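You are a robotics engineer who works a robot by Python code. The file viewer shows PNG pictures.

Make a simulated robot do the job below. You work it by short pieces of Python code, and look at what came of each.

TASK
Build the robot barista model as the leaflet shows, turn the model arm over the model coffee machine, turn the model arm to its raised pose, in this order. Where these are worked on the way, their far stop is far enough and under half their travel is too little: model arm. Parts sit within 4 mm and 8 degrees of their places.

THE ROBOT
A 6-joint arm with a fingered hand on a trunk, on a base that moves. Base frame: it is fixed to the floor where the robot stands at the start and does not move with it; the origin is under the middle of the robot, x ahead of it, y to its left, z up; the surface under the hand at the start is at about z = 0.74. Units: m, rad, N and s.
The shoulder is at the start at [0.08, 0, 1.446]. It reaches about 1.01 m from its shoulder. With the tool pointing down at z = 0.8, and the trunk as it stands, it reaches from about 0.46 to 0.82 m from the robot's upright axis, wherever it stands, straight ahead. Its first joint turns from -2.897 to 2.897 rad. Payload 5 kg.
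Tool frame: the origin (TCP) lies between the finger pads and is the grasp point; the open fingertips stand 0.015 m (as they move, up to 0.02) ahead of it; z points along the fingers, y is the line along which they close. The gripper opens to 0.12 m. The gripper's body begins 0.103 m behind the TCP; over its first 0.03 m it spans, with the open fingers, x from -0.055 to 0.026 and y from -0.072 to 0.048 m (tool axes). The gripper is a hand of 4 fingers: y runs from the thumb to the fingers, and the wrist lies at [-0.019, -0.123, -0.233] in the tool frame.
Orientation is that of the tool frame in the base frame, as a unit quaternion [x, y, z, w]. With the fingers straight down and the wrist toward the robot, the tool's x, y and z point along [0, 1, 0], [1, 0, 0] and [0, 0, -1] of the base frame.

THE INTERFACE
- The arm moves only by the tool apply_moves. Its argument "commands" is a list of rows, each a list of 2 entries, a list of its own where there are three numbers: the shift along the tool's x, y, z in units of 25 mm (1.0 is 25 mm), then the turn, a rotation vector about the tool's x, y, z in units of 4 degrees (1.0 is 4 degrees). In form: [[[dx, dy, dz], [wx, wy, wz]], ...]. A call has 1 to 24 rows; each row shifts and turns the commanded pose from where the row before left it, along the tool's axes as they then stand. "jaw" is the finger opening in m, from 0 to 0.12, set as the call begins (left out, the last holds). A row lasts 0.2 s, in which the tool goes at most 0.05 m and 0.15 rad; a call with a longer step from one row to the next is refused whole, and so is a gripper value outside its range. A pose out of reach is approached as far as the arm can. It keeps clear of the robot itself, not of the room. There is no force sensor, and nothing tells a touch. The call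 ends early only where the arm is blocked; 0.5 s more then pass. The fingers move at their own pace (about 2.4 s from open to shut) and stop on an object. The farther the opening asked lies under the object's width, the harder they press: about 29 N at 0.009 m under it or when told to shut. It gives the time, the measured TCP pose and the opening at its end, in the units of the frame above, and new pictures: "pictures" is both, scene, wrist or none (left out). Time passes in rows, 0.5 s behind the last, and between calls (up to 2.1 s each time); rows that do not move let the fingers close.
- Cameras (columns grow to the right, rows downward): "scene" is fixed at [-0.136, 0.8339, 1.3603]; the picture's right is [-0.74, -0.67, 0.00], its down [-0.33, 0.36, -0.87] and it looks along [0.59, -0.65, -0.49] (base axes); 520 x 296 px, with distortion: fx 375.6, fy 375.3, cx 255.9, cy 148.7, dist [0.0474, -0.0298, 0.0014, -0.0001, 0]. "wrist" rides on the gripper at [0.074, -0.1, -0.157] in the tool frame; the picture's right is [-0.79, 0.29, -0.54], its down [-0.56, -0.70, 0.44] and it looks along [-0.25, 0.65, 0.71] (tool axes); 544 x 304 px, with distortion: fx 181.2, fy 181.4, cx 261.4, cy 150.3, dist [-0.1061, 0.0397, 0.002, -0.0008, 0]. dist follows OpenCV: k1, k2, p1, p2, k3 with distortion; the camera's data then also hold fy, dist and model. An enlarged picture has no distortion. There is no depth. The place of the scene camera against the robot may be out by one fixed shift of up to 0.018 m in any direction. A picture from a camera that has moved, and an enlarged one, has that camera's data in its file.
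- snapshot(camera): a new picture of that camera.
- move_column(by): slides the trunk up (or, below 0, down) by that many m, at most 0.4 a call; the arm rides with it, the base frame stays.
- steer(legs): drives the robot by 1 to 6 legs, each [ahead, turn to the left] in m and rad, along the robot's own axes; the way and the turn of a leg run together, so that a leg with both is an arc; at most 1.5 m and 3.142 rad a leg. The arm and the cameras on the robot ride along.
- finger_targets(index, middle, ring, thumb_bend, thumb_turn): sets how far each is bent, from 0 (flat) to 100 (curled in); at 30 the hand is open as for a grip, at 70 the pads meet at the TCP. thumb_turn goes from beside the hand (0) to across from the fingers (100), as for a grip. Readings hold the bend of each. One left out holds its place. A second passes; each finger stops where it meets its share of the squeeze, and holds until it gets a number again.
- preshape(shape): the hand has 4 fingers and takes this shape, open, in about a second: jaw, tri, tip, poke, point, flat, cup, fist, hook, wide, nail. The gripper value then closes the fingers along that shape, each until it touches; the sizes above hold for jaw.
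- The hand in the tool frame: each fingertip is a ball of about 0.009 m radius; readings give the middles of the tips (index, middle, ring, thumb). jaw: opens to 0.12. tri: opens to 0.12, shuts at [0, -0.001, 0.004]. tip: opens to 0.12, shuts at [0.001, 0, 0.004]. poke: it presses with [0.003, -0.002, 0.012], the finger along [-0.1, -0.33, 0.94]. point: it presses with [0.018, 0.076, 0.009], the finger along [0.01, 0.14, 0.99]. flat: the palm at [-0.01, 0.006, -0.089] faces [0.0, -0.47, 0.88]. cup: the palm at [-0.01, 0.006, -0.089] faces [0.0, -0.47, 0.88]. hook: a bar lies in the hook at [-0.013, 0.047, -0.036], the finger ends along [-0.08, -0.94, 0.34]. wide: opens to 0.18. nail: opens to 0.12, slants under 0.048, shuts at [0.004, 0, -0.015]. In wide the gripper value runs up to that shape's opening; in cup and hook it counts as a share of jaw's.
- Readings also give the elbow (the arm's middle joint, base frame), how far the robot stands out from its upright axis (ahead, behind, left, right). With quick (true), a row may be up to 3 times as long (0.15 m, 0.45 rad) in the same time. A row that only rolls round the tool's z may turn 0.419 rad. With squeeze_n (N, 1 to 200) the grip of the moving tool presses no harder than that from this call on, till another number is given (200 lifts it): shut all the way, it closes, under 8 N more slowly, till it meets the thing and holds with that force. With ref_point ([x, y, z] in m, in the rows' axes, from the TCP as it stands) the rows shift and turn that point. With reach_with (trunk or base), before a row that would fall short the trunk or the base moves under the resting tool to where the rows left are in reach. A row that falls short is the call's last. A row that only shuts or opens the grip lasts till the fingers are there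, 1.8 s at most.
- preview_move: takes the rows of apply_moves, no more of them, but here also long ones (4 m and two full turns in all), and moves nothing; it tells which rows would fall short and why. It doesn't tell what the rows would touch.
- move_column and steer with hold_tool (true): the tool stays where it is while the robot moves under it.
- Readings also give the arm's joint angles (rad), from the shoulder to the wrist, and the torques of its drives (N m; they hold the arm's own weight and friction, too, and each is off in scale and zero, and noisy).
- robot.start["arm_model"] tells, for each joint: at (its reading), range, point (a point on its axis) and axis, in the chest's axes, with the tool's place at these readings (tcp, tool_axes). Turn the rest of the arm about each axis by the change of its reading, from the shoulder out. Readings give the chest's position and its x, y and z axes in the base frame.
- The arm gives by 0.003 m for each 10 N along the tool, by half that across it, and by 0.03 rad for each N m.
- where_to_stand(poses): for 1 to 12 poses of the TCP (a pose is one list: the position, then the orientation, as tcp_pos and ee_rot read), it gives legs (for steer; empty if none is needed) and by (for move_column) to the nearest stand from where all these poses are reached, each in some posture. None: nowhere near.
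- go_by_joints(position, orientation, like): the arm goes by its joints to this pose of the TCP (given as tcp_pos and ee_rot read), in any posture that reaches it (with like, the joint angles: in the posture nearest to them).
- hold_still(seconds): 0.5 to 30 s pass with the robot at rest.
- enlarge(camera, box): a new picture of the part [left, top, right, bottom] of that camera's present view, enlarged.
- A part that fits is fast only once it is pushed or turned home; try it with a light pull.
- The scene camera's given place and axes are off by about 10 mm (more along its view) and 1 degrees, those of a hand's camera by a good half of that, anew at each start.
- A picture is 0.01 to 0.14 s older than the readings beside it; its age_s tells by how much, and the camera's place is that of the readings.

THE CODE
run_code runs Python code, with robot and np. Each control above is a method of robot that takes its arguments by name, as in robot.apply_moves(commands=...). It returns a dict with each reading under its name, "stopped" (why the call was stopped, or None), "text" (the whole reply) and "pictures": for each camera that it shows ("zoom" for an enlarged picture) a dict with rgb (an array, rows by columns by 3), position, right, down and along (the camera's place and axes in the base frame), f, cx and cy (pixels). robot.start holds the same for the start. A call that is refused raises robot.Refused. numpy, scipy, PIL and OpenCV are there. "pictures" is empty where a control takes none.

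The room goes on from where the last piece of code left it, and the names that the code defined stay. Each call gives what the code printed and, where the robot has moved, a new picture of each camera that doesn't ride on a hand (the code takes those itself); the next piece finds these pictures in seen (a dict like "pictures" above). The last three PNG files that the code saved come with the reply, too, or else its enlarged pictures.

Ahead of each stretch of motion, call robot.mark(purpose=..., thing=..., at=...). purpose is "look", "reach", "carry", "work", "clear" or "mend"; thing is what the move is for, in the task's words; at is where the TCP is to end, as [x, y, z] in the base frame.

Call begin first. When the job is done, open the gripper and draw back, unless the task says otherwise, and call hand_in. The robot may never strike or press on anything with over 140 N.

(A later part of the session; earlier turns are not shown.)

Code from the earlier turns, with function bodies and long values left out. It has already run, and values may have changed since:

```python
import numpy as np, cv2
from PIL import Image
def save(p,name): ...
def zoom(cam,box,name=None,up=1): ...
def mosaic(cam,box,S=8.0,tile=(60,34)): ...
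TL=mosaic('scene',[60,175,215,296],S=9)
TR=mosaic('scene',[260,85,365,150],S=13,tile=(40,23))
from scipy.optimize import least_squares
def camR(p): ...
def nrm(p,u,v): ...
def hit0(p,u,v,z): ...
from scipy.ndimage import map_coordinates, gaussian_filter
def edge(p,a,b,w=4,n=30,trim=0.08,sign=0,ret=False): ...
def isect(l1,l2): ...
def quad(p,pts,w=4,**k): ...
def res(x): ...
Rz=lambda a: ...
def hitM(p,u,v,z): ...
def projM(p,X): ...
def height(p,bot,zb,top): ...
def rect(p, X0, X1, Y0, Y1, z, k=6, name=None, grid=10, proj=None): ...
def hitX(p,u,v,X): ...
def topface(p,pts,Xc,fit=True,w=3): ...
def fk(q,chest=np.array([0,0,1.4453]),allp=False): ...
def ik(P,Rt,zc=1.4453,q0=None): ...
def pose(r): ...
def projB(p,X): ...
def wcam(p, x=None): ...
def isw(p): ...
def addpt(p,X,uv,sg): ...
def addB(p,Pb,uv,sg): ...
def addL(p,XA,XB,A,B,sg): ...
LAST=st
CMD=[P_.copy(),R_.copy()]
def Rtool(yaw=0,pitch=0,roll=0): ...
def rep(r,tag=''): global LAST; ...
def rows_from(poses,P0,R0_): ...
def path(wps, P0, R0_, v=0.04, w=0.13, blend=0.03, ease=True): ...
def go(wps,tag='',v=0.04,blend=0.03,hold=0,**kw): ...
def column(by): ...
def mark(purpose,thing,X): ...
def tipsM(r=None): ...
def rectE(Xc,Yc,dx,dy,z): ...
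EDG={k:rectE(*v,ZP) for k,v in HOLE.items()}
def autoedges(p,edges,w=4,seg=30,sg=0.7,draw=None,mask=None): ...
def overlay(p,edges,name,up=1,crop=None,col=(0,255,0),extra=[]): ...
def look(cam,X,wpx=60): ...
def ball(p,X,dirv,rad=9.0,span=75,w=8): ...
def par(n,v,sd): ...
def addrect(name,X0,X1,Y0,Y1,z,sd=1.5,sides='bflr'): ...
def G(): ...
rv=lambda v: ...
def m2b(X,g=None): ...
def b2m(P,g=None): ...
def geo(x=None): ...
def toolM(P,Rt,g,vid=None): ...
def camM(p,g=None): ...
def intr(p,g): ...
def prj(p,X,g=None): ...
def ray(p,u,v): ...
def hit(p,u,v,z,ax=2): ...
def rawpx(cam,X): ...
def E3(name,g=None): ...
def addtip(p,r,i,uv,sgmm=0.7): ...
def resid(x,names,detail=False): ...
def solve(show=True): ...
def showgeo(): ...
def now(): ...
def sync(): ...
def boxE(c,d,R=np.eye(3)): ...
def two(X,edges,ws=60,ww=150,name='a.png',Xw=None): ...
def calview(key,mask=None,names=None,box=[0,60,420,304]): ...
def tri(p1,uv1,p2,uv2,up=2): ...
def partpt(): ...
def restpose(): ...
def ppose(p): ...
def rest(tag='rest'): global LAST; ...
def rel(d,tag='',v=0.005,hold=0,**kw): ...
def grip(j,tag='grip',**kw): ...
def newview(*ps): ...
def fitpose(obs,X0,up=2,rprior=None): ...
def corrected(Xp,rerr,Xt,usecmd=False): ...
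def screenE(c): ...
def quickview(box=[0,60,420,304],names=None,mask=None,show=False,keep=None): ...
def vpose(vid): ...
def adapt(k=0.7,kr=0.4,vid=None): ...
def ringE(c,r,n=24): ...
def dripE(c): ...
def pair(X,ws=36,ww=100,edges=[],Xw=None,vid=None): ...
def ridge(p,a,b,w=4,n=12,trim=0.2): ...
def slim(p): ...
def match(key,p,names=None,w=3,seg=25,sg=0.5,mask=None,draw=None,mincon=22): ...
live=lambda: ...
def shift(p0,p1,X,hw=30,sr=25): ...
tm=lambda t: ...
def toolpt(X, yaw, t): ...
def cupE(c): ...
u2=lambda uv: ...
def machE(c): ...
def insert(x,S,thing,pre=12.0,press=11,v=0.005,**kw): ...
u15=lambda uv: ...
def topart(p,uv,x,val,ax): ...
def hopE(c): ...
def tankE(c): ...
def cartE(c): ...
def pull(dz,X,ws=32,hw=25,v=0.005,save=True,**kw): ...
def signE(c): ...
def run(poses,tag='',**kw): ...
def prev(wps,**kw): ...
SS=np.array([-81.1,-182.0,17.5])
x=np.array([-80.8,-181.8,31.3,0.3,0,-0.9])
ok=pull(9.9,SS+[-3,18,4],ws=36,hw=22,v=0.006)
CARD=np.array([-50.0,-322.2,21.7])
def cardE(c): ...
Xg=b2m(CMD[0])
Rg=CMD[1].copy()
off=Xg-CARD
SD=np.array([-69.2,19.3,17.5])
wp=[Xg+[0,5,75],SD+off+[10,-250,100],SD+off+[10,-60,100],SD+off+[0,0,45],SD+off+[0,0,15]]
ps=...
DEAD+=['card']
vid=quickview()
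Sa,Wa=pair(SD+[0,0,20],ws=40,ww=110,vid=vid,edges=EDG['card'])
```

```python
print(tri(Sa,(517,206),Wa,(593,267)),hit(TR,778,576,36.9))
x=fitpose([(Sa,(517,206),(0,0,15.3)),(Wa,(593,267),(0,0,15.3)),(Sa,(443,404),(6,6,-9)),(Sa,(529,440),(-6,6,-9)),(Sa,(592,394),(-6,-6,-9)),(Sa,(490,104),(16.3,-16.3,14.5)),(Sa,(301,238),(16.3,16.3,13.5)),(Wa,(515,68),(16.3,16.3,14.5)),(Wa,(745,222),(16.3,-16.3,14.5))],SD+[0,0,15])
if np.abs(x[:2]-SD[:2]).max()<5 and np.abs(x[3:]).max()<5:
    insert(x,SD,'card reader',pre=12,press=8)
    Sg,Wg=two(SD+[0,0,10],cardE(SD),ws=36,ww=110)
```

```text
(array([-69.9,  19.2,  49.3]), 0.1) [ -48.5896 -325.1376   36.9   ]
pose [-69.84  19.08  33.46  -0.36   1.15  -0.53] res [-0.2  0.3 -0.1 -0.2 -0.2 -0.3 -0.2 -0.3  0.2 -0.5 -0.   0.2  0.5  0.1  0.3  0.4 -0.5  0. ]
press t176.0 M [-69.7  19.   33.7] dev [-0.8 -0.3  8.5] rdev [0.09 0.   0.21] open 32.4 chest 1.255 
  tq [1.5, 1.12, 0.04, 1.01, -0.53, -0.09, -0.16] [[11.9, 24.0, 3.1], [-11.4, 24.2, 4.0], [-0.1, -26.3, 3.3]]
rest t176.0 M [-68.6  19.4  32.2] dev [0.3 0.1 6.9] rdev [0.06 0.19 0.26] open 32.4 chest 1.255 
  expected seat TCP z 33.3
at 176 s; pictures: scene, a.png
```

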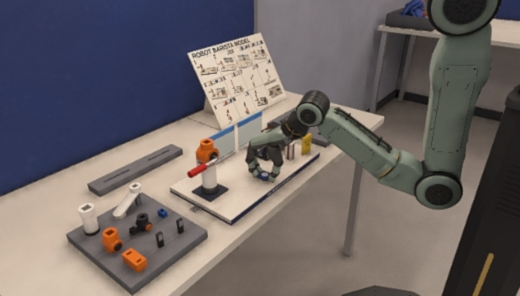

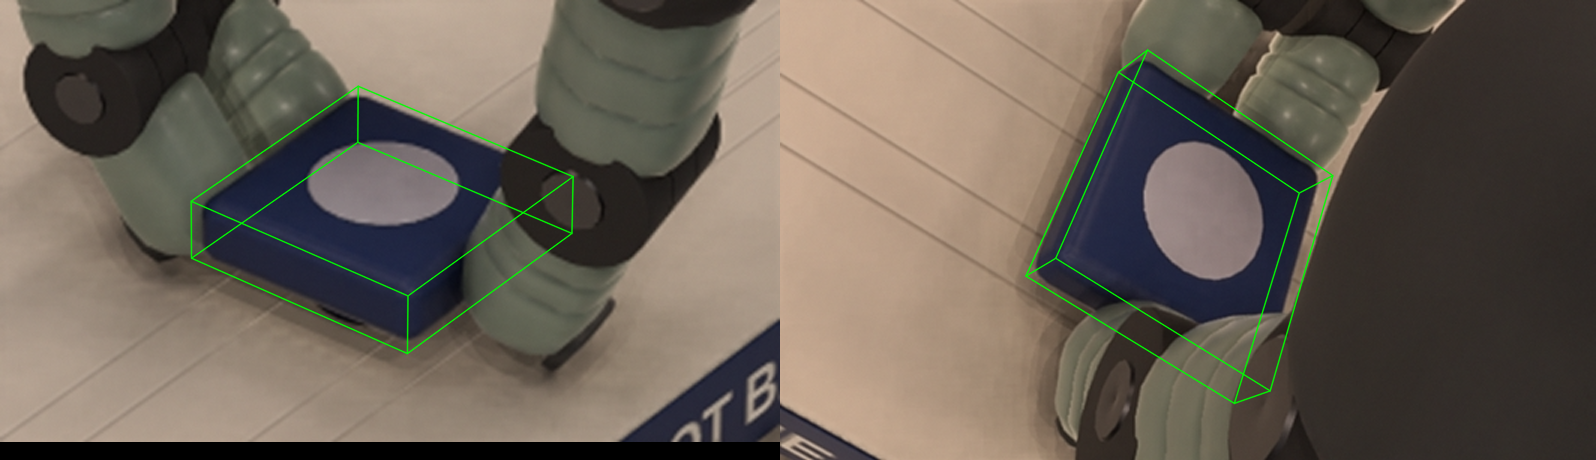

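```python
print('now',hit(Sg,*u15((383,183)),-69.2,0),'tray',hit(TR,778,576,-49.8,0), tri(Sg,(383,183),Wg,(1203-780,210),1.5))
ok=pull(10.4,SD+[0,0,16],ws=36,hw=30,v=0.006)
```

```text
now [-69.2     19.1112  33.4581] tray [ -49.8    -322.8736   38.1465] (array([-70.4,  20.8,  34.8]), 0.1)
pull t176.9 M [-70.1  19.7  33.1] dev [-1.3  0.3 -2.5] rdev [0.01 0.25 0.05] open 32.1 chest 1.255 
   tq [-0.88, 8.18, 0.44, 8.24, -1.22, 1.17, 0.03] tips [[11.9, 24.0, 3.1], [-11.4, 24.2, 4.0], [-0.1, -26.3, 3.3]]
rest t176.9 M [-68.1  19.8  33.6] dev [ 0.7  0.5 -2.1] rdev [-0.15  0.33  0.17] open 32.1 chest 1.255 
rise 0.02 mm (px -0.0 -0.1, ncc 1.00)
at 177 s; pictures: scene, a.png
```

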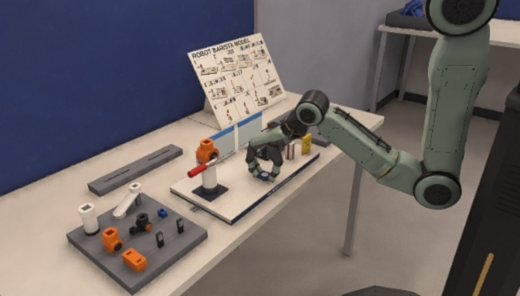

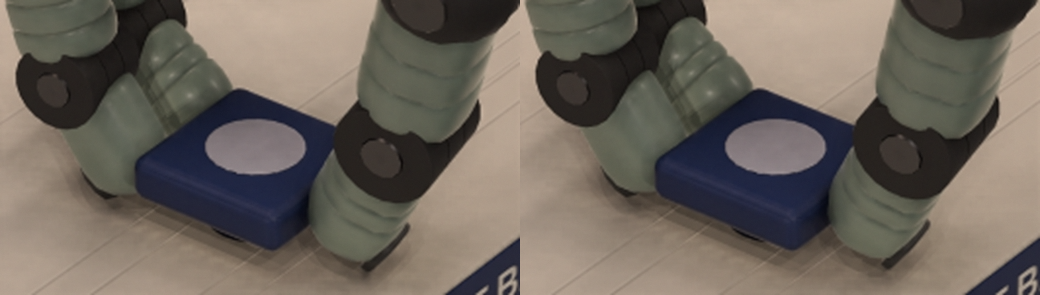

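```python
UP=np.array([110.2,446.2,21.7]); Xg=np.array([109.5,446.2,87.0])
mark('clear','card reader',b2m(CMD[0])+[0,0,55])
grip(0.046,'open',squeeze_n=200); adapt(0.5,0.3)
column(0.055)
wp=[((-75,60,170),Rtool()),((-60,260,185),Rtool()),(Xg+[0,0,55],Rtool()),(Xg+[0,0,32],Rtool())]
t=prev(wp+[(Xg,Rtool())]); print(t)
if 'every row' in t:
    mark('reach','upper arm',Xg)
    go(wp,'reach',v=0.045,blend=0.02); rest()
    vid=quickview(keep='VL1',show=True); print(vpose(vid)[0],b2m(CMD[0]))
    def upE(c,R=None): c=np.array(c,float); return ringE(c+[0,0,69.4],17)+ringE(c,17)+rectE(c[0],c[1],17,17,c[2]+69.4)
    Sa,Wa=pair(UP+[0,0,55],ws=70,ww=130,vid=vid,edges=upE(UP))
```

```text
open t178.4 M [-67.3  19.6  32.3] dev [ 1.5  0.3 -3.3] rdev [-0.15  0.09  0.13] open 47.4 chest 1.255 
   tips [[10.7, 31.3, 5.7], [-10.6, 31.6, 3.8], [-0.2, -32.7, 3.3]] [55.0, 55.0, 96.0, 53.0, 100.0]
col t179.7 M [-67.7  20.1  90. ] dev [0.4 0.7 1. ] rdev [-0.11  0.06  0.09] open 47.4 chest 1.310 
every row is in reach
reach t183.0 M [108.5 445.8 119.8] dev [-1.  -0.4  0.8] rdev [-0.09 -0.24  0.1 ] open 47.3 chest 1.310 
rest t183.0 M [108.6 445.6 119.8] dev [-0.9 -0.6  0.8] rdev [-0.02 -0.05  0.07] open 47.3 chest 1.310 
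view 29 n 13 corr [ 0.21 -0.23  0.45 -0.34 -0.05  0.42] med 0.17
[108.8419 445.3401 120.2799] [109.5 446.2 119. ]
at 183 s; pictures: scene, c.png, a.png, b.png
```

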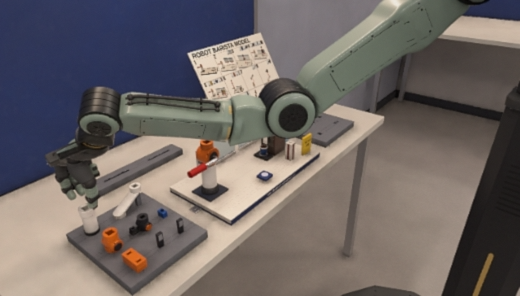

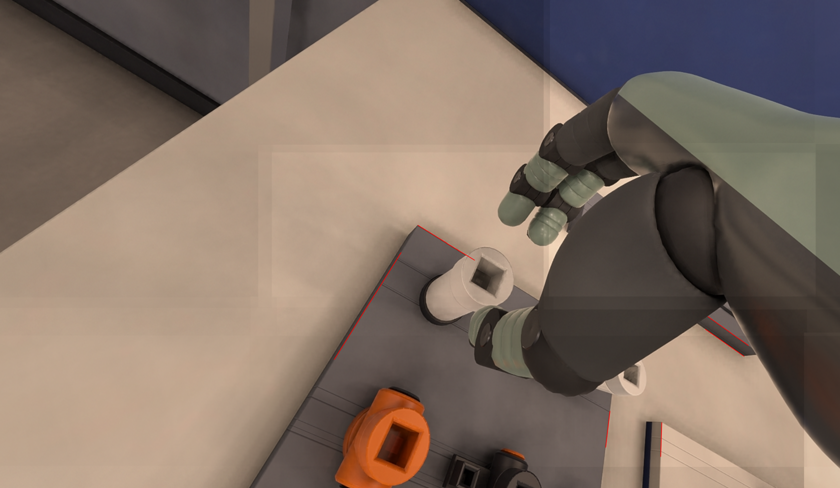

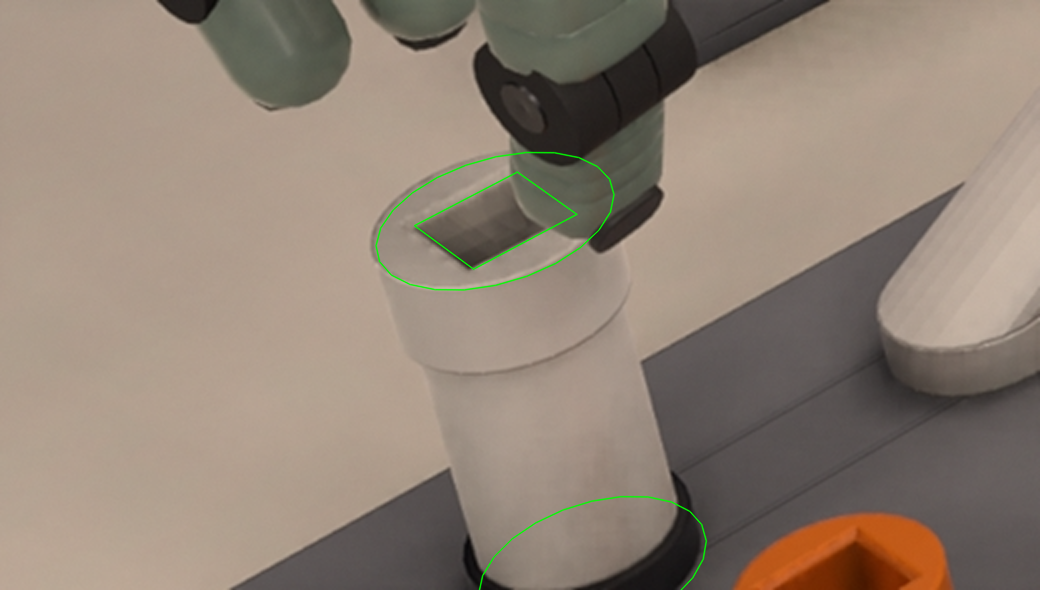

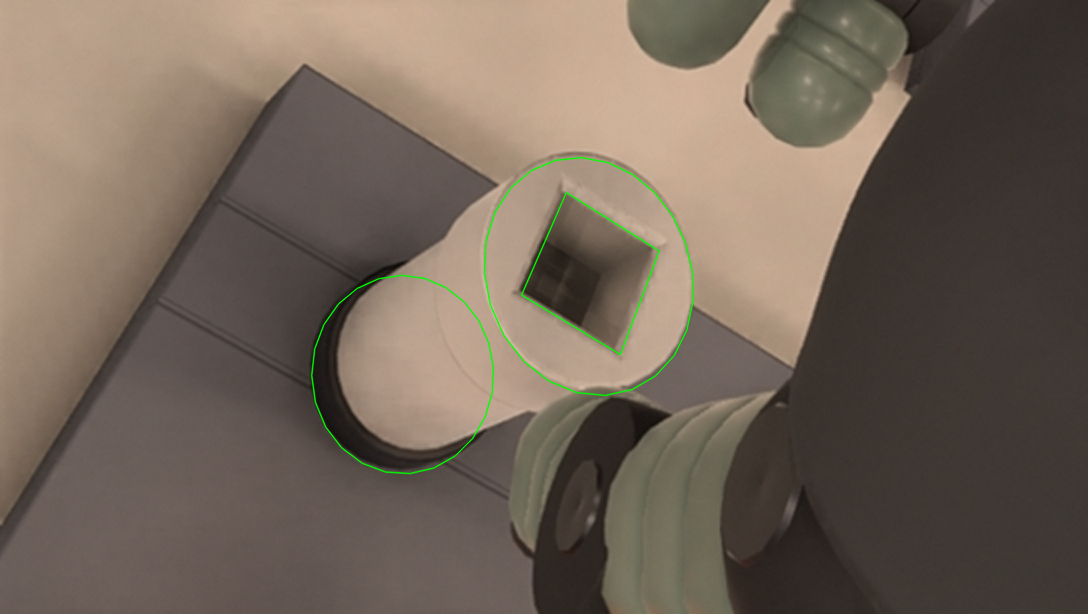

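```python
q0=np.array(LAST['joint angles'])
def zrange(X,Rt):
    ok=[]
    for zc in np.arange(1.24,1.565,0.02):
        q,e=ik(m2b(X),Rt,zc,np.array([-0.8,0.4,0,1.4,-0.4,-1.4,0.7]))
        if e<1e-4 and q[3]>0.4 and abs(q[5])<1.97 and q[1]>-0.25: ok.append(zc)
    return (round(min(ok),2),round(max(ok),2)) if ok else None
for k,X,yw in [('upD',(11,159,262),0),('elb',(25,446,50),0),('elb90',(25,446,60),90),('elbD',(11,159,305),0),('elbD90',(11,159,305),90),('fore',(110,360,45),0),('foreD',(11,145,335),0),('wr',(25,363,45),0),('wrD',(11,105,395),0),('wr90',(25,363,50),90),('wrD90',(11,105,395),90),('palm',(-55,446,38),0),('palmD',(11,105,415),0),('cam',(25,310,37),0),('camD',(11,135,405),0),('camD90',(11,135,405),90),('f1',(-55,380,55),0),('fD',(-6,105,460),0),('fD',(28,105,460),0),('fD90',(28,105,460),90),('fD45',(28,105,460),45)]: print(k,zrange(X,Rtool(yw)))
VL=mosaic('wrist',[130,170,350,304],S=7,tile=(90,50)); VL['vid']=vid; save(VL,'a.png')
```

```text
upD (np.float64(1.36), np.float64(1.56))
elb (np.float64(1.24), np.float64(1.42))
elb90 (np.float64(1.24), np.float64(1.42))
elbD (np.float64(1.4), np.float64(1.56))
elbD90 (np.float64(1.46), np.float64(1.56))
fore (np.float64(1.24), np.float64(1.44))
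foreD (np.float64(1.42), np.float64(1.56))
wr (np.float64(1.24), np.float64(1.52))
wrD (np.float64(1.5), np.float64(1.56))
wr90 (np.float64(1.24), np.float64(1.48))
wrD90 None
palm (np.float64(1.24), np.float64(1.48))
palmD (np.float64(1.52), np.float64(1.56))
cam (np.float64(1.24), np.float64(1.54))
camD (np.float64(1.5), np.float64(1.56))
camD90 None
f1 (np.float64(1.24), np.float64(1.56))
fD (np.float64(1.56), np.float64(1.56))
fD (np.float64(1.54), np.float64(1.56))
fD90 None
fD45 (np.float64(1.54), np.float64(1.56))
at 183 s; pictures: a.png
```

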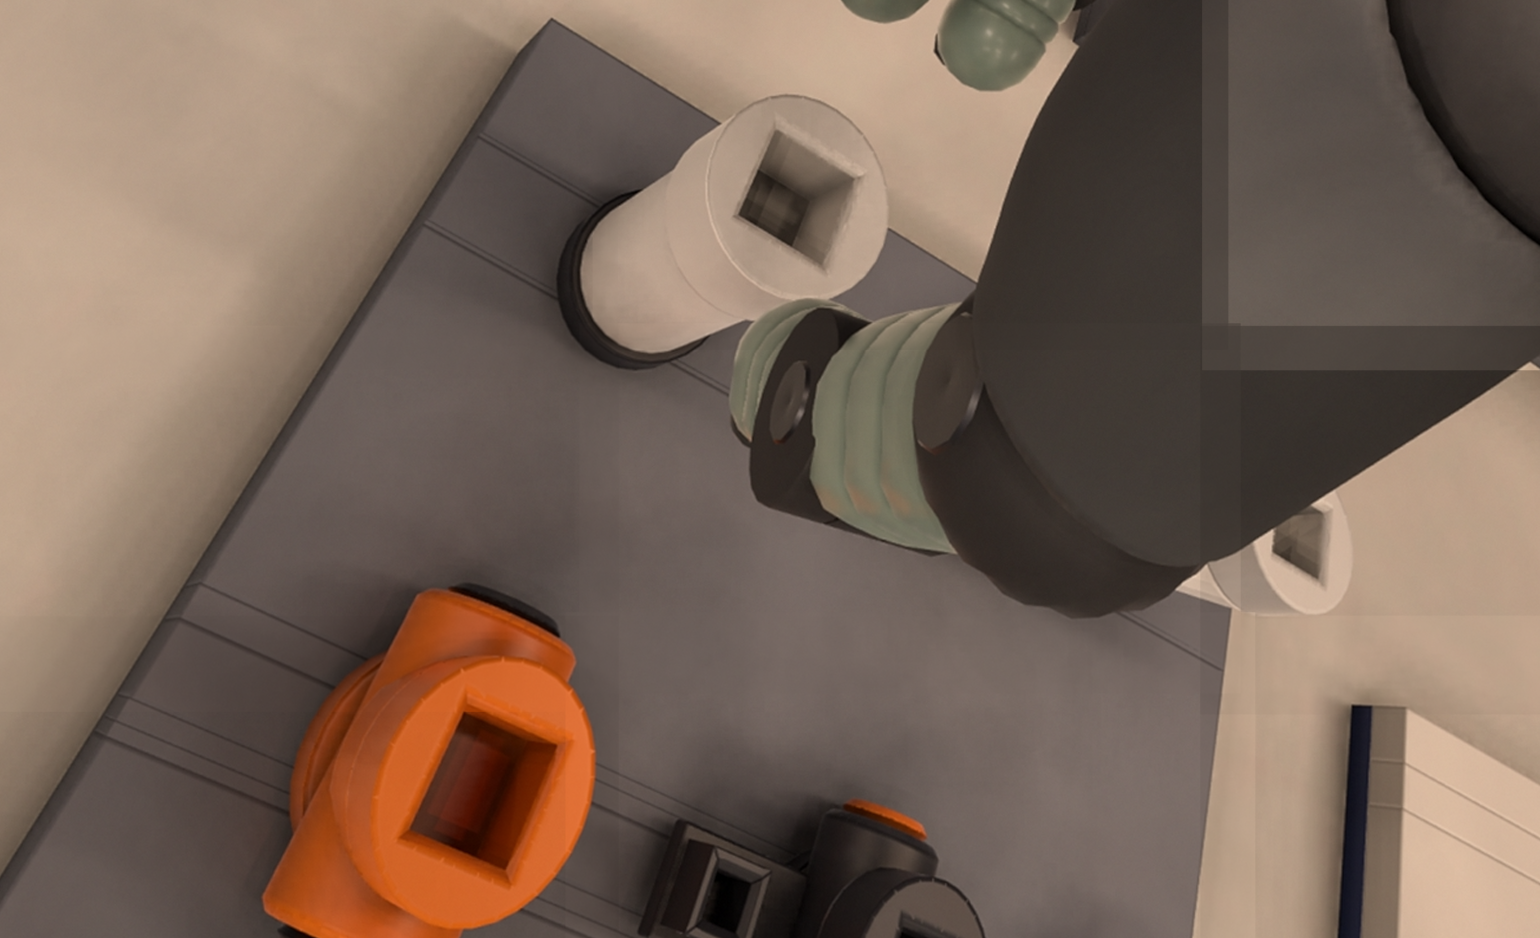

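```python
print('elbow FL,FR,BR',tri(TL,(449,545),VL,(401,837),1),tri(TL,(509,503),VL,(511,885),1),tri(TL,(470,471),VL,(567,739),1))
print('upper',tri(TL,(235,322),VL,(733,216),1),tri(TL,(300,281),VL,(826,270),1))
UP=np.array([110.5,446.4,21.7]); Xg=np.array([109.5,446.4,87.0]); adapt(0.85,0.5,vid)
go([(Xg,Rtool())],'down',v=0.015)
grip(0.0,'close',squeeze_n=20); rest()
Xg=b2m(CMD[0]); Rg=CMD[1].copy(); off=Xg-UP; SU=np.array([10.8,159.2,171.1])
mark('carry','upper arm',SU+off)
go([(Xg+[0,0,18],Rg)],'lift',v=0.009)
column(0.10)
wp=[(SU+off+[10,110,34],Rg),(SU+off+[0,0,30],Rg),(SU+off+[0,0,16],Rg)]
t=prev(wp+[(SU+off-[0,0,10],Rg)]); print(t)
go(wp,'carry',v=0.04,blend=0.012); rest(); print(LAST['fingertips'])
vid=quickview(show=True,keep='VL2')
Sa,Wa=pair(SU+[0,0,45],ws=84,ww=150,vid=vid,edges=rectE(10.8,159.2,17,17,171.1))
```

```text
elbow FL,FR,BR (array([ 17.2, 454.7,  64. ]), 0.4) (array([ 17. , 438.4,  65.7]), 0.1) (array([ 33.6, 438.7,  66.6]), 1.1)
upper (array([102.1, 455.4,  89.7]), 0.0) (array([101.3, 437.8,  92. ]), 0.3)
down t184.2 M [109.1 447.5  88.3] dev [-0.4  1.1  1.3] rdev [-0.25 -0.07  0.1 ] open 47.3 chest 1.310 
close t185.7 M [109.2 447.5  88.5] dev [-0.3  1.1  1.5] rdev [-0.25 -0.07  0.1 ] open 27.9 chest 1.310 
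   tips [[11.1, 20.9, 4.4], [-12.3, 20.9, 3.7], [0.1, -24.0, 2.8]] [62.0, 62.0, 97.0, 60.0, 100.0]
rest t185.7 M [110.5 446.4  86.9] dev [ 1.  -0.  -0.1] rdev [-0.21 -0.05  0.04] open 27.9 chest 1.310 
lift t186.8 M [109.8 448.1 105.5] dev [0.3 1.7 0.5] rdev [-0.08 -0.08  0.1 ] open 26.6 chest 1.310 
col t188.6 M [109.  448.  203.6] dev [-0.5  1.6 -1.4] rdev [-0.25 -0.07  0.1 ] open 25.5 chest 1.411 
every row is in reach
carry t190.9 M [  9.5 160.4 252.7] dev [-0.3  1.2  0.3] rdev [ 0.08 -0.08  0.01] open 25.9 chest 1.411 
rest t190.9 M [ 11.1 158.2 253.4] dev [ 1.3 -1.   1. ] rdev [ 0.02 -0.06  0.14] open 25.9 chest 1.411 
[[0.0106, 0.0187, 0.0058], [-0.0116, 0.0204, 0.0044], [-0.0329, -0.0056, -0.0784], [0.0001, -0.024, 0.0028]]
view 30 n 103 corr [-1.67  1.09 -0.42  0.65 -0.81 -0.3 ] med 0.14
at 191 s; pictures: scene, c.png, a.png, b.png
```

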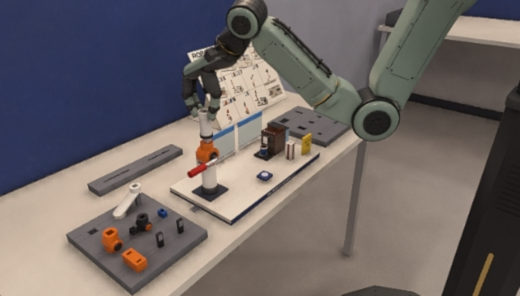

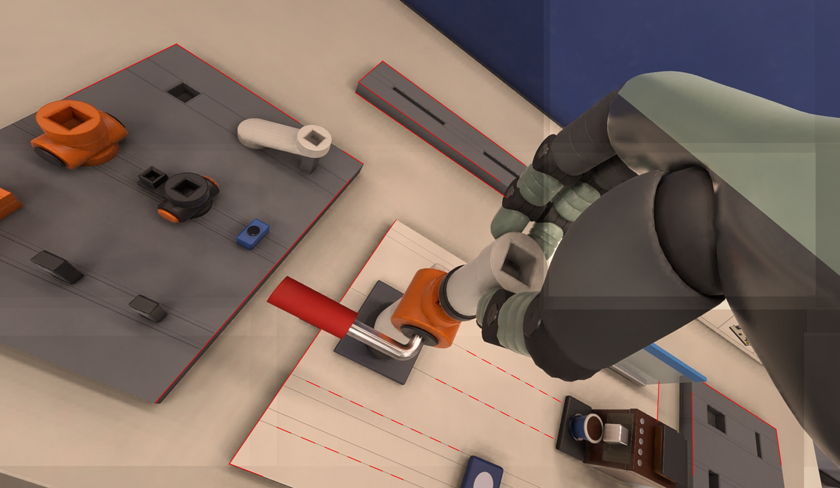

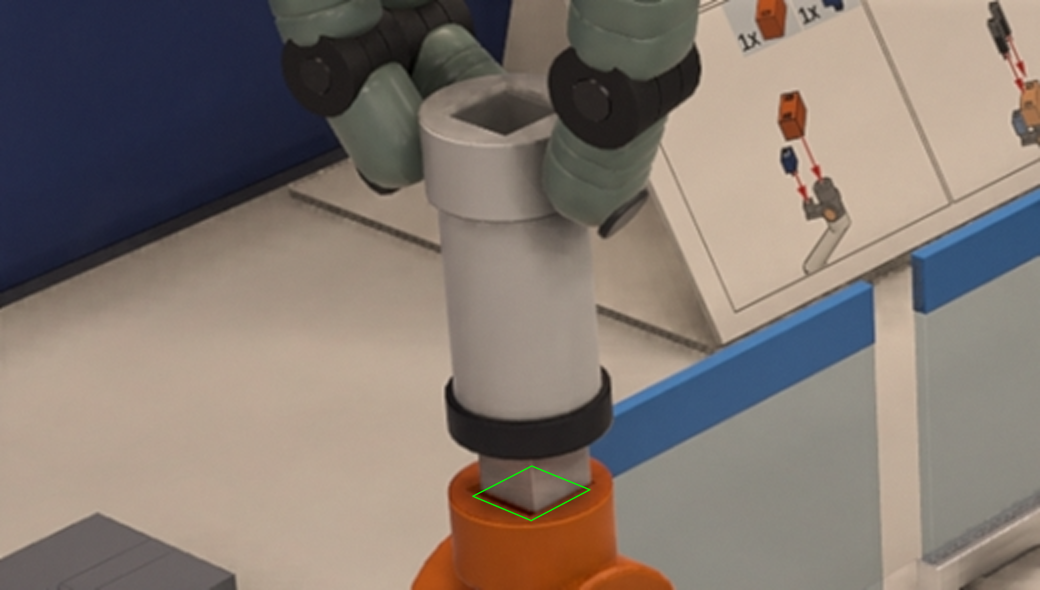

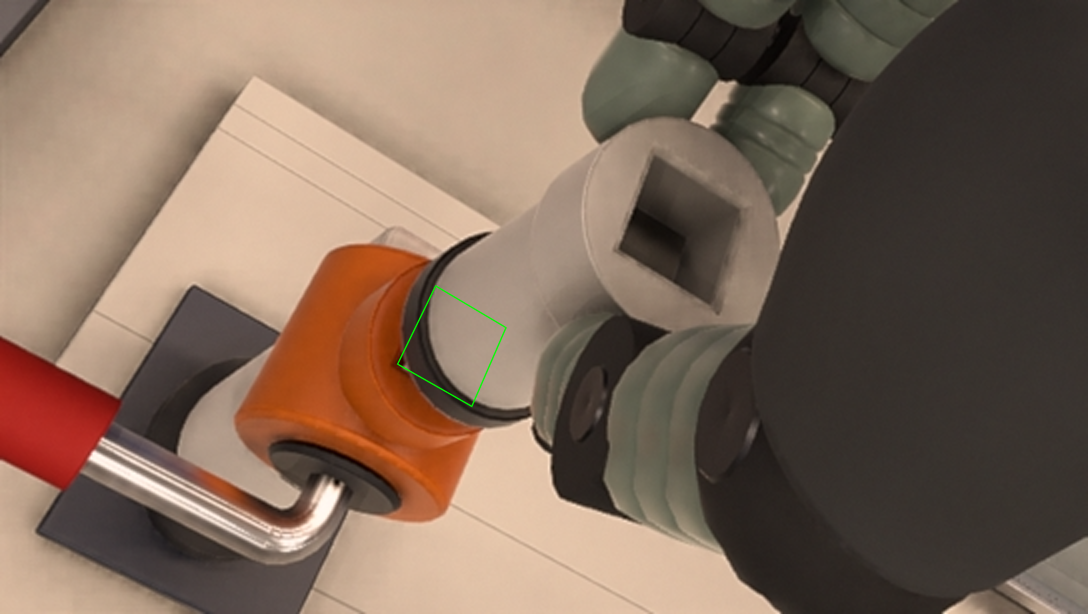

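```python
Sb=look('scene',SU+[0,0,10],26); overlay(Sb,[],'a.png',up=2)
def fitring(p,c,r,Q=np.eye(3),w=5,arc=(0,360),n=48):
    # edge points near a projected circle
    if '_g' not in p: p['_g']=gaussian_filter(np.asarray(p['rgb']).astype(float),(0.8,0.8,0))
    a=np.radians(np.linspace(*arc,n)); f=lambda a:prj(p,np.array(c,float)+(np.stack([r*np.cos(a),r*np.sin(a),0*a],1))@Q.T)
    P=f(a);T=f(a+0.01)-P; T/=np.linalg.norm(T,axis=1)[:,None]; N=np.stack([-T[:,1],T[:,0]],1); s=np.arange(-w,w+.01,0.25); out=[]
    for q,nn in zip(P,N):
        pts=q+s[:,None]*nn; pr=np.stack([map_coordinates(p['_g'][...,ch],[pts[:,1],pts[:,0]],order=1,mode='nearest') for ch in range(3)],1); m=np.linalg.norm(np.gradient(pr,axis=0),axis=1); out.append(pts[np.argmax(m)])
    return np.array(out)
x=fitpose([(Wa,(650,153),(8.5,8.5,67.7)),(Wa,(741,209),(8.5,-8.5,67.7)),(Wa,(716,306),(-8.5,-8.5,67.7)),(Wa,(619,250),(-8.5,8.5,67.7)),(Sa,(505,135),(-8.5,8.5,68.2)),(Sa,(505,108),(0,0,69.4)),(Wa,(682,224),(0,0,69.4)),(Sa,(529,416),(0,0,0)),(Wa,(490,337),(0,0,0)),(Sa,(533,510),(-8,8,-14))],SU+[0,0,16])
Q=rv(np.radians(x[3:])); E=[(x[:3]+Q@a,x[:3]+Q@b) for a,b in upE((0,0,0))+boxE((0,0,-7),(16,16,14))]
Image.fromarray(np.hstack([overlay(Sa,E,None,up=1.5),overlay(Wa,E,None,up=1.5)[:442]])).save('b.png')
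```

```text
pose [  9.38 159.22 188.68  -0.35  -0.08   1.29] res [ 0.4 -0.2  0.1 -0.2 -0.6  0.1 -0.3  0.1  0.1  0.4 -0.1 -0.2  0.9  0.1  0.2  0.6 -0.3 -1.1  0.6 -1. ]
at 191 s; pictures: a.png, b.png
```

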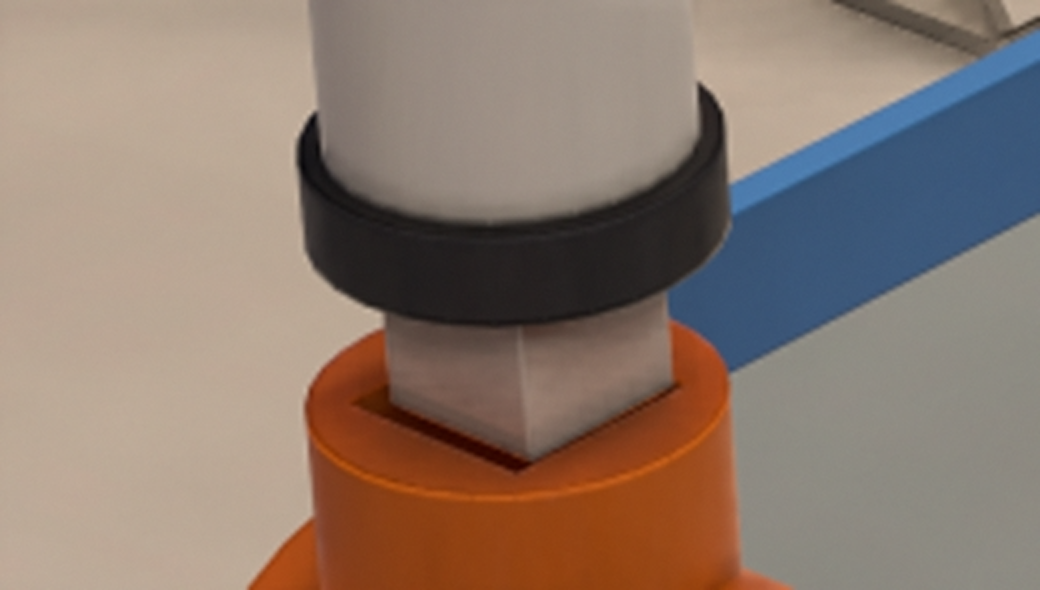

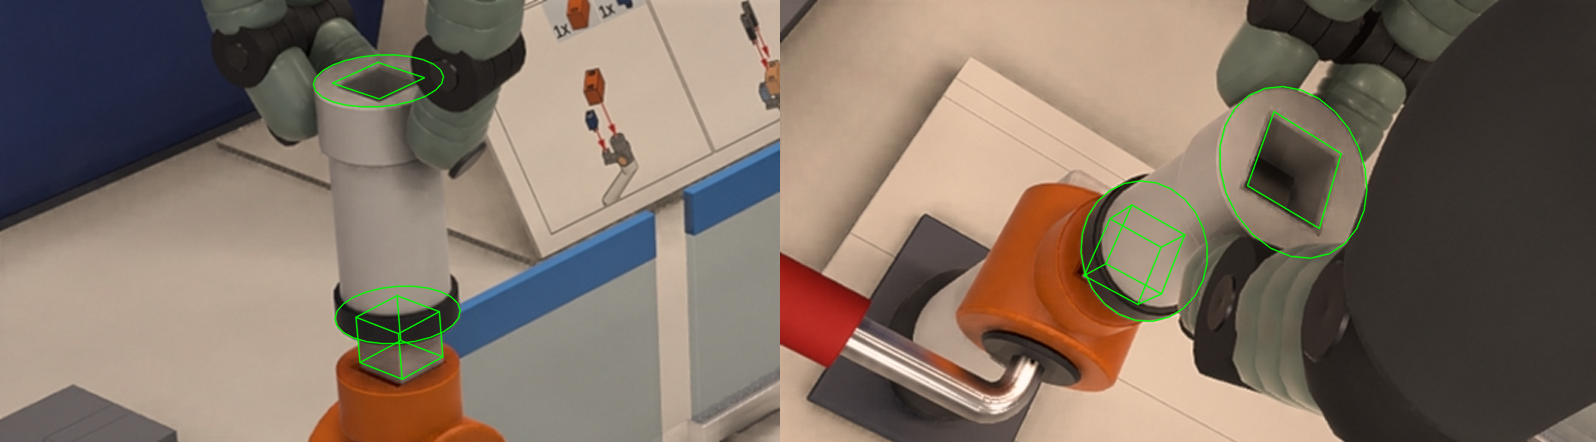

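```python
print(tri(Sb,(520,474),Wa,(392,362)),[hit(Sb,*u2(a),171.1) for a in [(352,403),(520,474),(685,385)]])
SU=np.array([10.6,159.3,171.1]); pH=look('scene',(-25,215,140),40)
insert(x,SU,'upper arm',pre=17.3,press=8)
print('handle',shift(pH,look('scene',(-25,215,140),40),(-25,225,140),hw=50))
Sg,Wg=two(SU+[0,0,32],upE(SU),ws=76,ww=150)
```

```text
(array([  1.4, 168.8, 172.3]), 0.7) [array([ 21.9618, 167.0062, 171.1   ]), array([  2.7278, 167.128 , 171.1   ]), array([  3.0328, 148.1962, 171.1   ])]
press t192.7 M [ 11.1 160.  237.3] dev [ 0.   1.1 10.5] rdev [ 0.29 -0.26  0.  ] open 26.8 chest 1.410 
  tq [-0.12, 7.2, 0.69, -0.56, 0.59, -0.1, 0.15] [[11.2, 19.2, 4.2], [-11.6, 20.4, 4.4], [0.1, -24.0, 2.8]]
rest t192.7 M [ 11.6 160.2 237.7] dev [ 0.5  1.3 10.9] rdev [ 0.45 -0.27  0.26] open 26.8 chest 1.410 
  expected seat TCP z 234.8
handle rise 0.00 mm (px 0.0 -0.0, ncc 1.00)
at 193 s; pictures: scene, a.png
```

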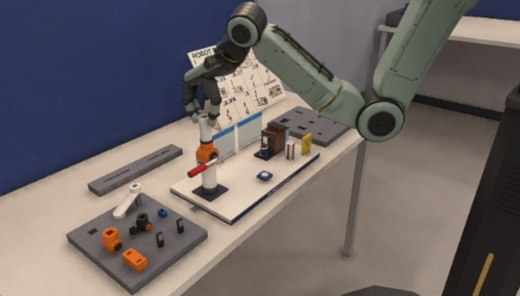

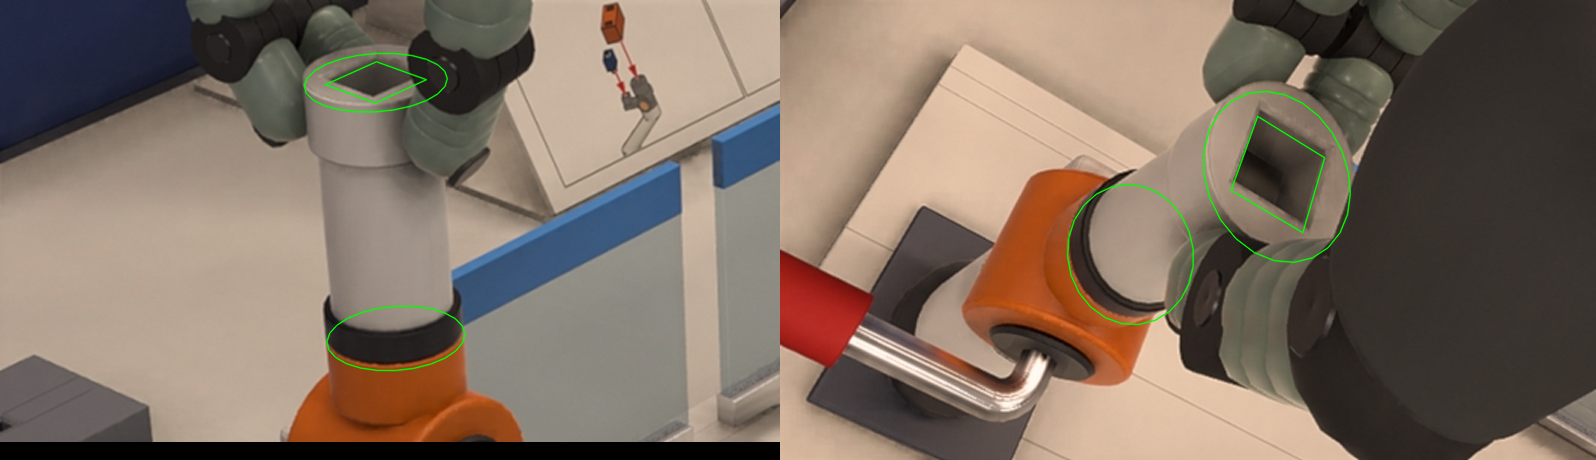

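```python
Sb=look('scene',SU+[0,0,5],26)
ok=pull(12.2,SU+[-12,12,5],ws=30,hw=30,v=0.006)
```

```text
pull t193.8 M [ 11.4 161.2 238.3] dev [ 0.3  2.3 -0.7] rdev [0.07 0.32 0.01] open 25.9 chest 1.411 
   tq [-0.91, 19.93, -0.16, 7.66, -0.83, 1.41, 0.16] tips [[11.2, 19.2, 4.2], [-11.6, 20.4, 4.4], [0.1, -24.0, 2.8]]
rest t193.8 M [ 10.  159.5 238.3] dev [-1.1  0.6 -0.8] rdev [0.01 0.37 0.1 ] open 25.9 chest 1.411 
rise -0.00 mm (px 0.0 0.0, ncc 1.00)
at 194 s; pictures: scene, a.png
```

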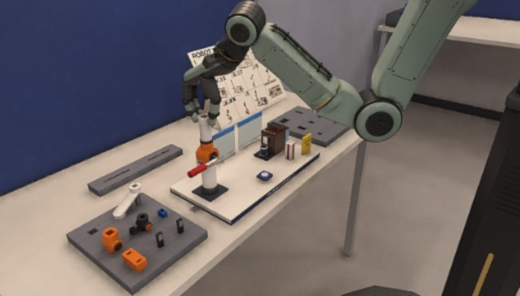

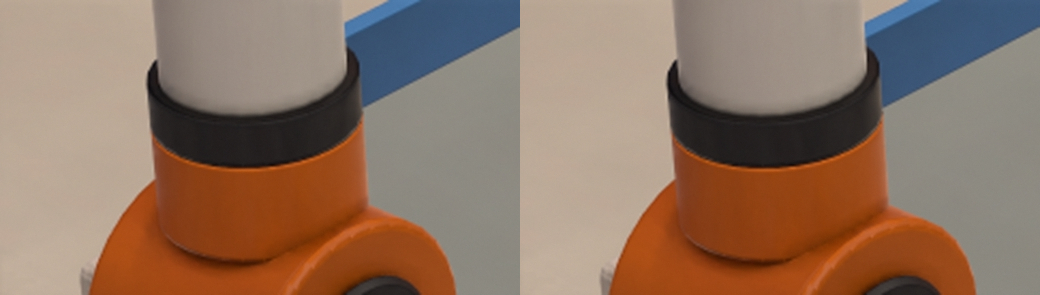

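```python
mark('clear','upper arm',b2m(CMD[0])+[0,0,30])
grip(0.048,'open',squeeze_n=200); rest(); vid=quickview(); print(vpose(vid)[0],b2m(CMD[0])); adapt(0.8,0.5,vid)
def circfit(ps,c0,r0,arcs,w=5):
    pts=[fitring(p,c0,r0,w=w,arc=a) for p,a in zip(ps,arcs)]
    def f(z):
        out=[]
        for p,P in zip(ps,pts):
            C,Rr=camM(p); ff,cx,cy=intr(p,G()); D=np.c_[(P[:,0]-cx)/ff,(P[:,1]-cy)/ff,np.ones(len(P))]@Rr.T; H=C+D*((z[2]-C[2])/D[:,2])[:,None]; out+=list(np.linalg.norm(H[:,:2]-z[:2],axis=1)-z[3])
        return np.array(out)
    so=least_squares(f,[*c0,r0],loss='cauchy',f_scale=0.2); print('circle',so.x.round(2),'inl',np.mean(np.abs(so.fun)<0.3).round(2)); return so.x
Sa=look('scene',(10.6,159.3,242),26); Wa=look('wrist',(10.6,159.3,242),80); Wa['vid']=vid
c=circfit([Sa,Wa],(10.6,159.3,242.3),17,[(0,360),(-100,150)],w=7); c=circfit([Sa,Wa],c[:3],c[3],[(0,360),(-100,150)],w=3)
E=ringE(c[:3],c[3])+rectE(c[0],c[1],20,20,c[2])
Image.fromarray(np.hstack([overlay(Sa,E,None,up=1.5),overlay(Wa,E,None,up=1.5)[:442]])).save('a.png')
VV=mosaic('wrist',[10,60,190,200],S=7,tile=(90,50)); VV['vid']=vid; save(VV,'b.png')
print(hit(TL,533,637,1.2,0),hit(TL,533,578,3.5,0))
```

```text
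open t195.3 M [ 10.3 159.6 240.2] dev [-0.8  0.7  1.2] rdev [0.06 0.15 0.01] open 48.3 chest 1.411 
   tips [[10.8, 32.6, 5.0], [-12.2, 32.5, 4.7], [0.2, -33.7, 3.2]] [54.0, 54.0, 96.0, 53.0, 100.0]
rest t195.3 M [ 12.8 158.8 240.1] dev [ 1.7 -0.1  1.1] rdev [-0.03  0.14  0.17] open 48.3 chest 1.411 
view 31 n 97 corr [-2.37  0.93 -0.18  1.26 -1.06  0.1 ] med 0.16
[ 10.4155 159.7164 239.9292] [ 11.097  158.8788 239.0192]
circle [  9.88 159.94 242.95  17.15] inl 0.69
circle [  9.88 159.95 242.95  17.14] inl 0.7
[  1.2    447.8401  38.6199] [  3.5    443.3114  52.9503]
at 195 s; pictures: scene, a.png, b.png
```

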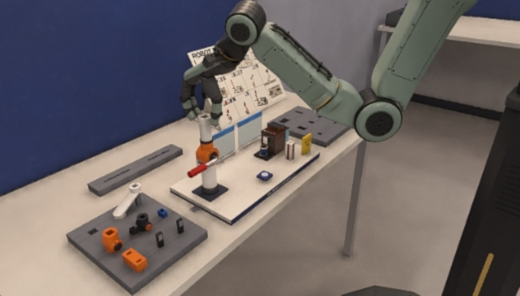

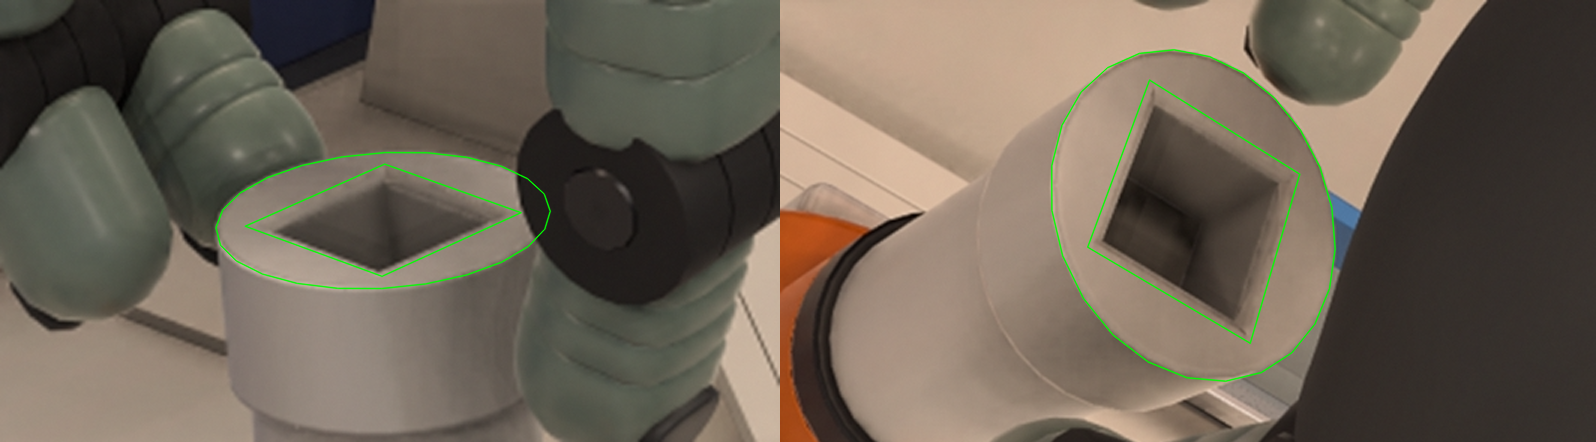

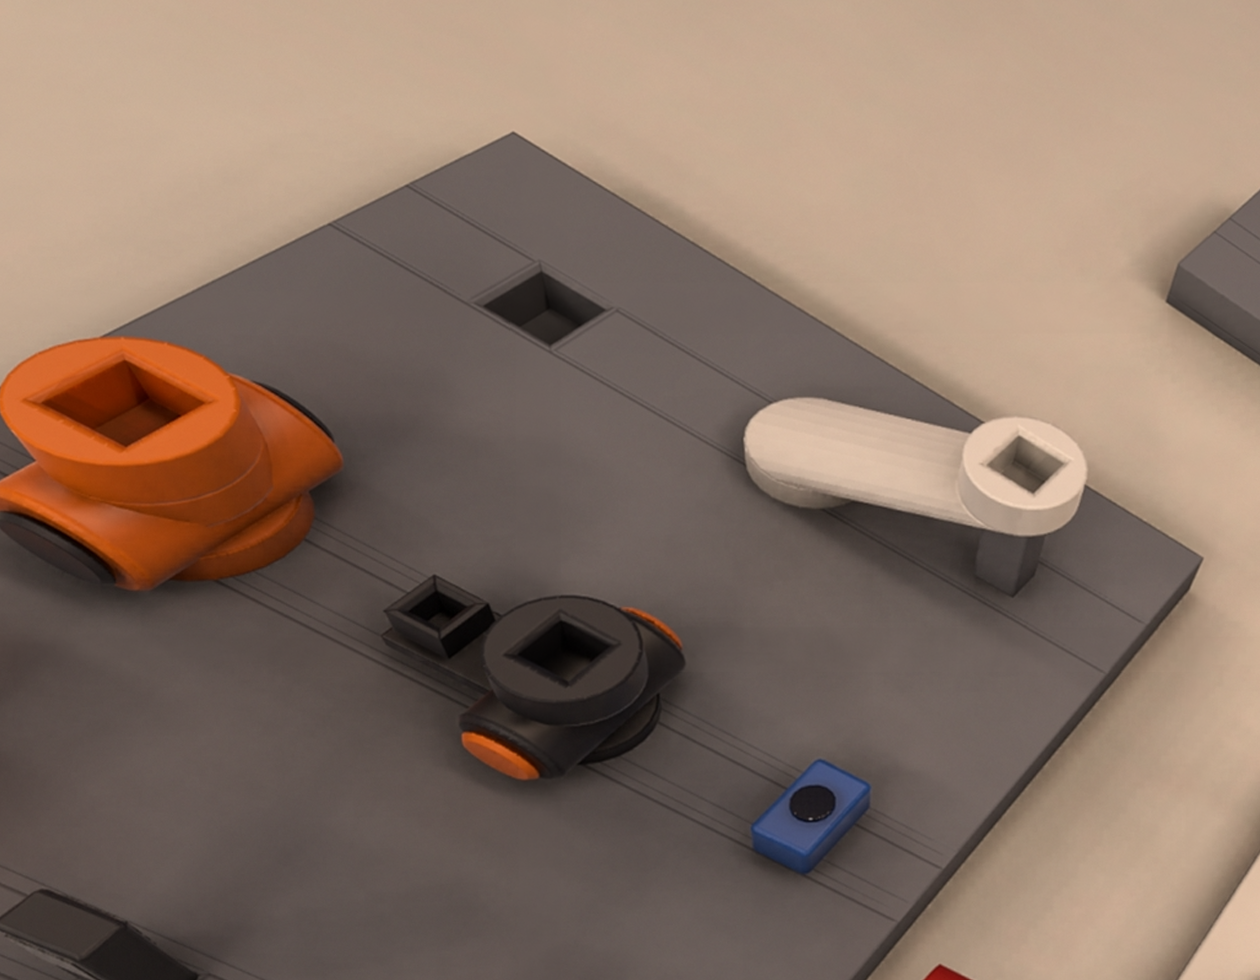

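```python
SE=c[:3].copy()
cE=circfit([TL,VV],(25.2,446.5,66.3),16,[(0,360),(0,360)],w=6); cE=circfit([TL,VV],cE[:3],cE[3],[(0,360),(0,360)],w=3)
cF=circfit([TL,VV],(110.3,319.8,81),14,[(0,360),(0,360)],w=6); cF=circfit([TL,VV],cF[:3],cF[3],[(0,360),(0,360)],w=3)
cW=circfit([TL,VV],(25.2,363.5,56),13,[(0,360),(0,360)],w=6); cW=circfit([TL,VV],cW[:3],cW[3],[(0,360),(0,360)],w=3)
print('camsock',[tri(TL,a,VV,b,1) for a,b in [((628,471),(435,576)),((664,450),(489,604)),((694,468),(443,638)),((658,491),(387,610))]])
print('cam lens',tri(TL,(921,314),VV,(812,803),1),'hub cap',tri(TL,(805,467),VV,(499,756),1),'elbow cap',tri(TL,(533,637),VV,(53,548),1))
EL=np.array([cE[0],cE[1],21.7]); Xg=np.array([cE[0]-1,cE[1],cE[2]-0.3]); X0=b2m(CMD[0])
wp=[(X0+[0,0,28],Rtool()),(X0+[0,70,28],Rtool()),(Xg+[0,-20,70],Rtool()),(Xg+[0,0,45],Rtool()),(Xg+[0,0,25],Rtool())]
t=prev(wp+[(Xg,Rtool())]); print(t)
if 'every row' in t:
    mark('reach','elbow',Xg); go(wp,'reach',v=0.045,blend=0.012,jaw=0.044); rest()
    vid=quickview(); print(vpose(vid)[0],b2m(CMD[0]))
    def elbE(c): c=np.array(c,float); return ringE(c+[0,0,cE[2]-21.7],16)+ringE(c,16.5)+rectE(c[0],c[1],19,19,c[2]+cE[2]-21.7)
    Sa=look('scene',EL+[0,0,40],56); Wa=look('wrist',EL+[0,0,30],120); Wa['vid']=vid
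    Image.fromarray(np.hstack([overlay(Sa,elbE(EL),None,up=1.5),overlay(Wa,elbE(EL),None,up=1.5)[:442]])).save('a.png')
```

```text
circle [ 25.25 446.78  65.78  15.12] inl 0.84
circle [ 25.28 446.74  65.7   15.06] inl 0.9
circle [110.23 319.63  81.36  13.94] inl 0.83
circle [110.21 319.63  81.38  13.92] inl 0.84
circle [ 25.56 364.78  55.58  12.92] inl 0.82
circle [ 25.47 364.79  55.68  12.9 ] inl 0.76
camsock [(array([ 31. , 399.1,  41.3]), 0.9), (array([ 31.3, 388. ,  40.6]), 1.0), (array([ 19.9, 387.6,  40.7]), 0.2), (array([ 19.6, 398.8,  40.9]), 0.4)]
cam lens (array([ 25.3, 309.7,  39.3]), 0.3) hub cap (array([  5.7, 364.8,  33.1]), 0.1) elbow cap (array([  2.8, 446.9,  36.9]), 0.4)
every row is in reach
reach t197.7 M [ 23.9 447.2  91.1] dev [-0.4  0.4  0.7] rdev [-0.   -0.16 -0.15] open 44.0 chest 1.411 
rest t197.7 M [ 24.9 446.8  90.4] dev [ 0.6  0.  -0. ] rdev [-0.04 -0.   -0.15] open 44.0 chest 1.411 
view 32 n 14 corr [-0.3   0.17  0.54 -1.14  0.04  0.17] med 0.15
[ 24.551  446.9392  90.8954] [ 24.2836 446.7382  90.4045]
at 198 s; pictures: scene, a.png
```

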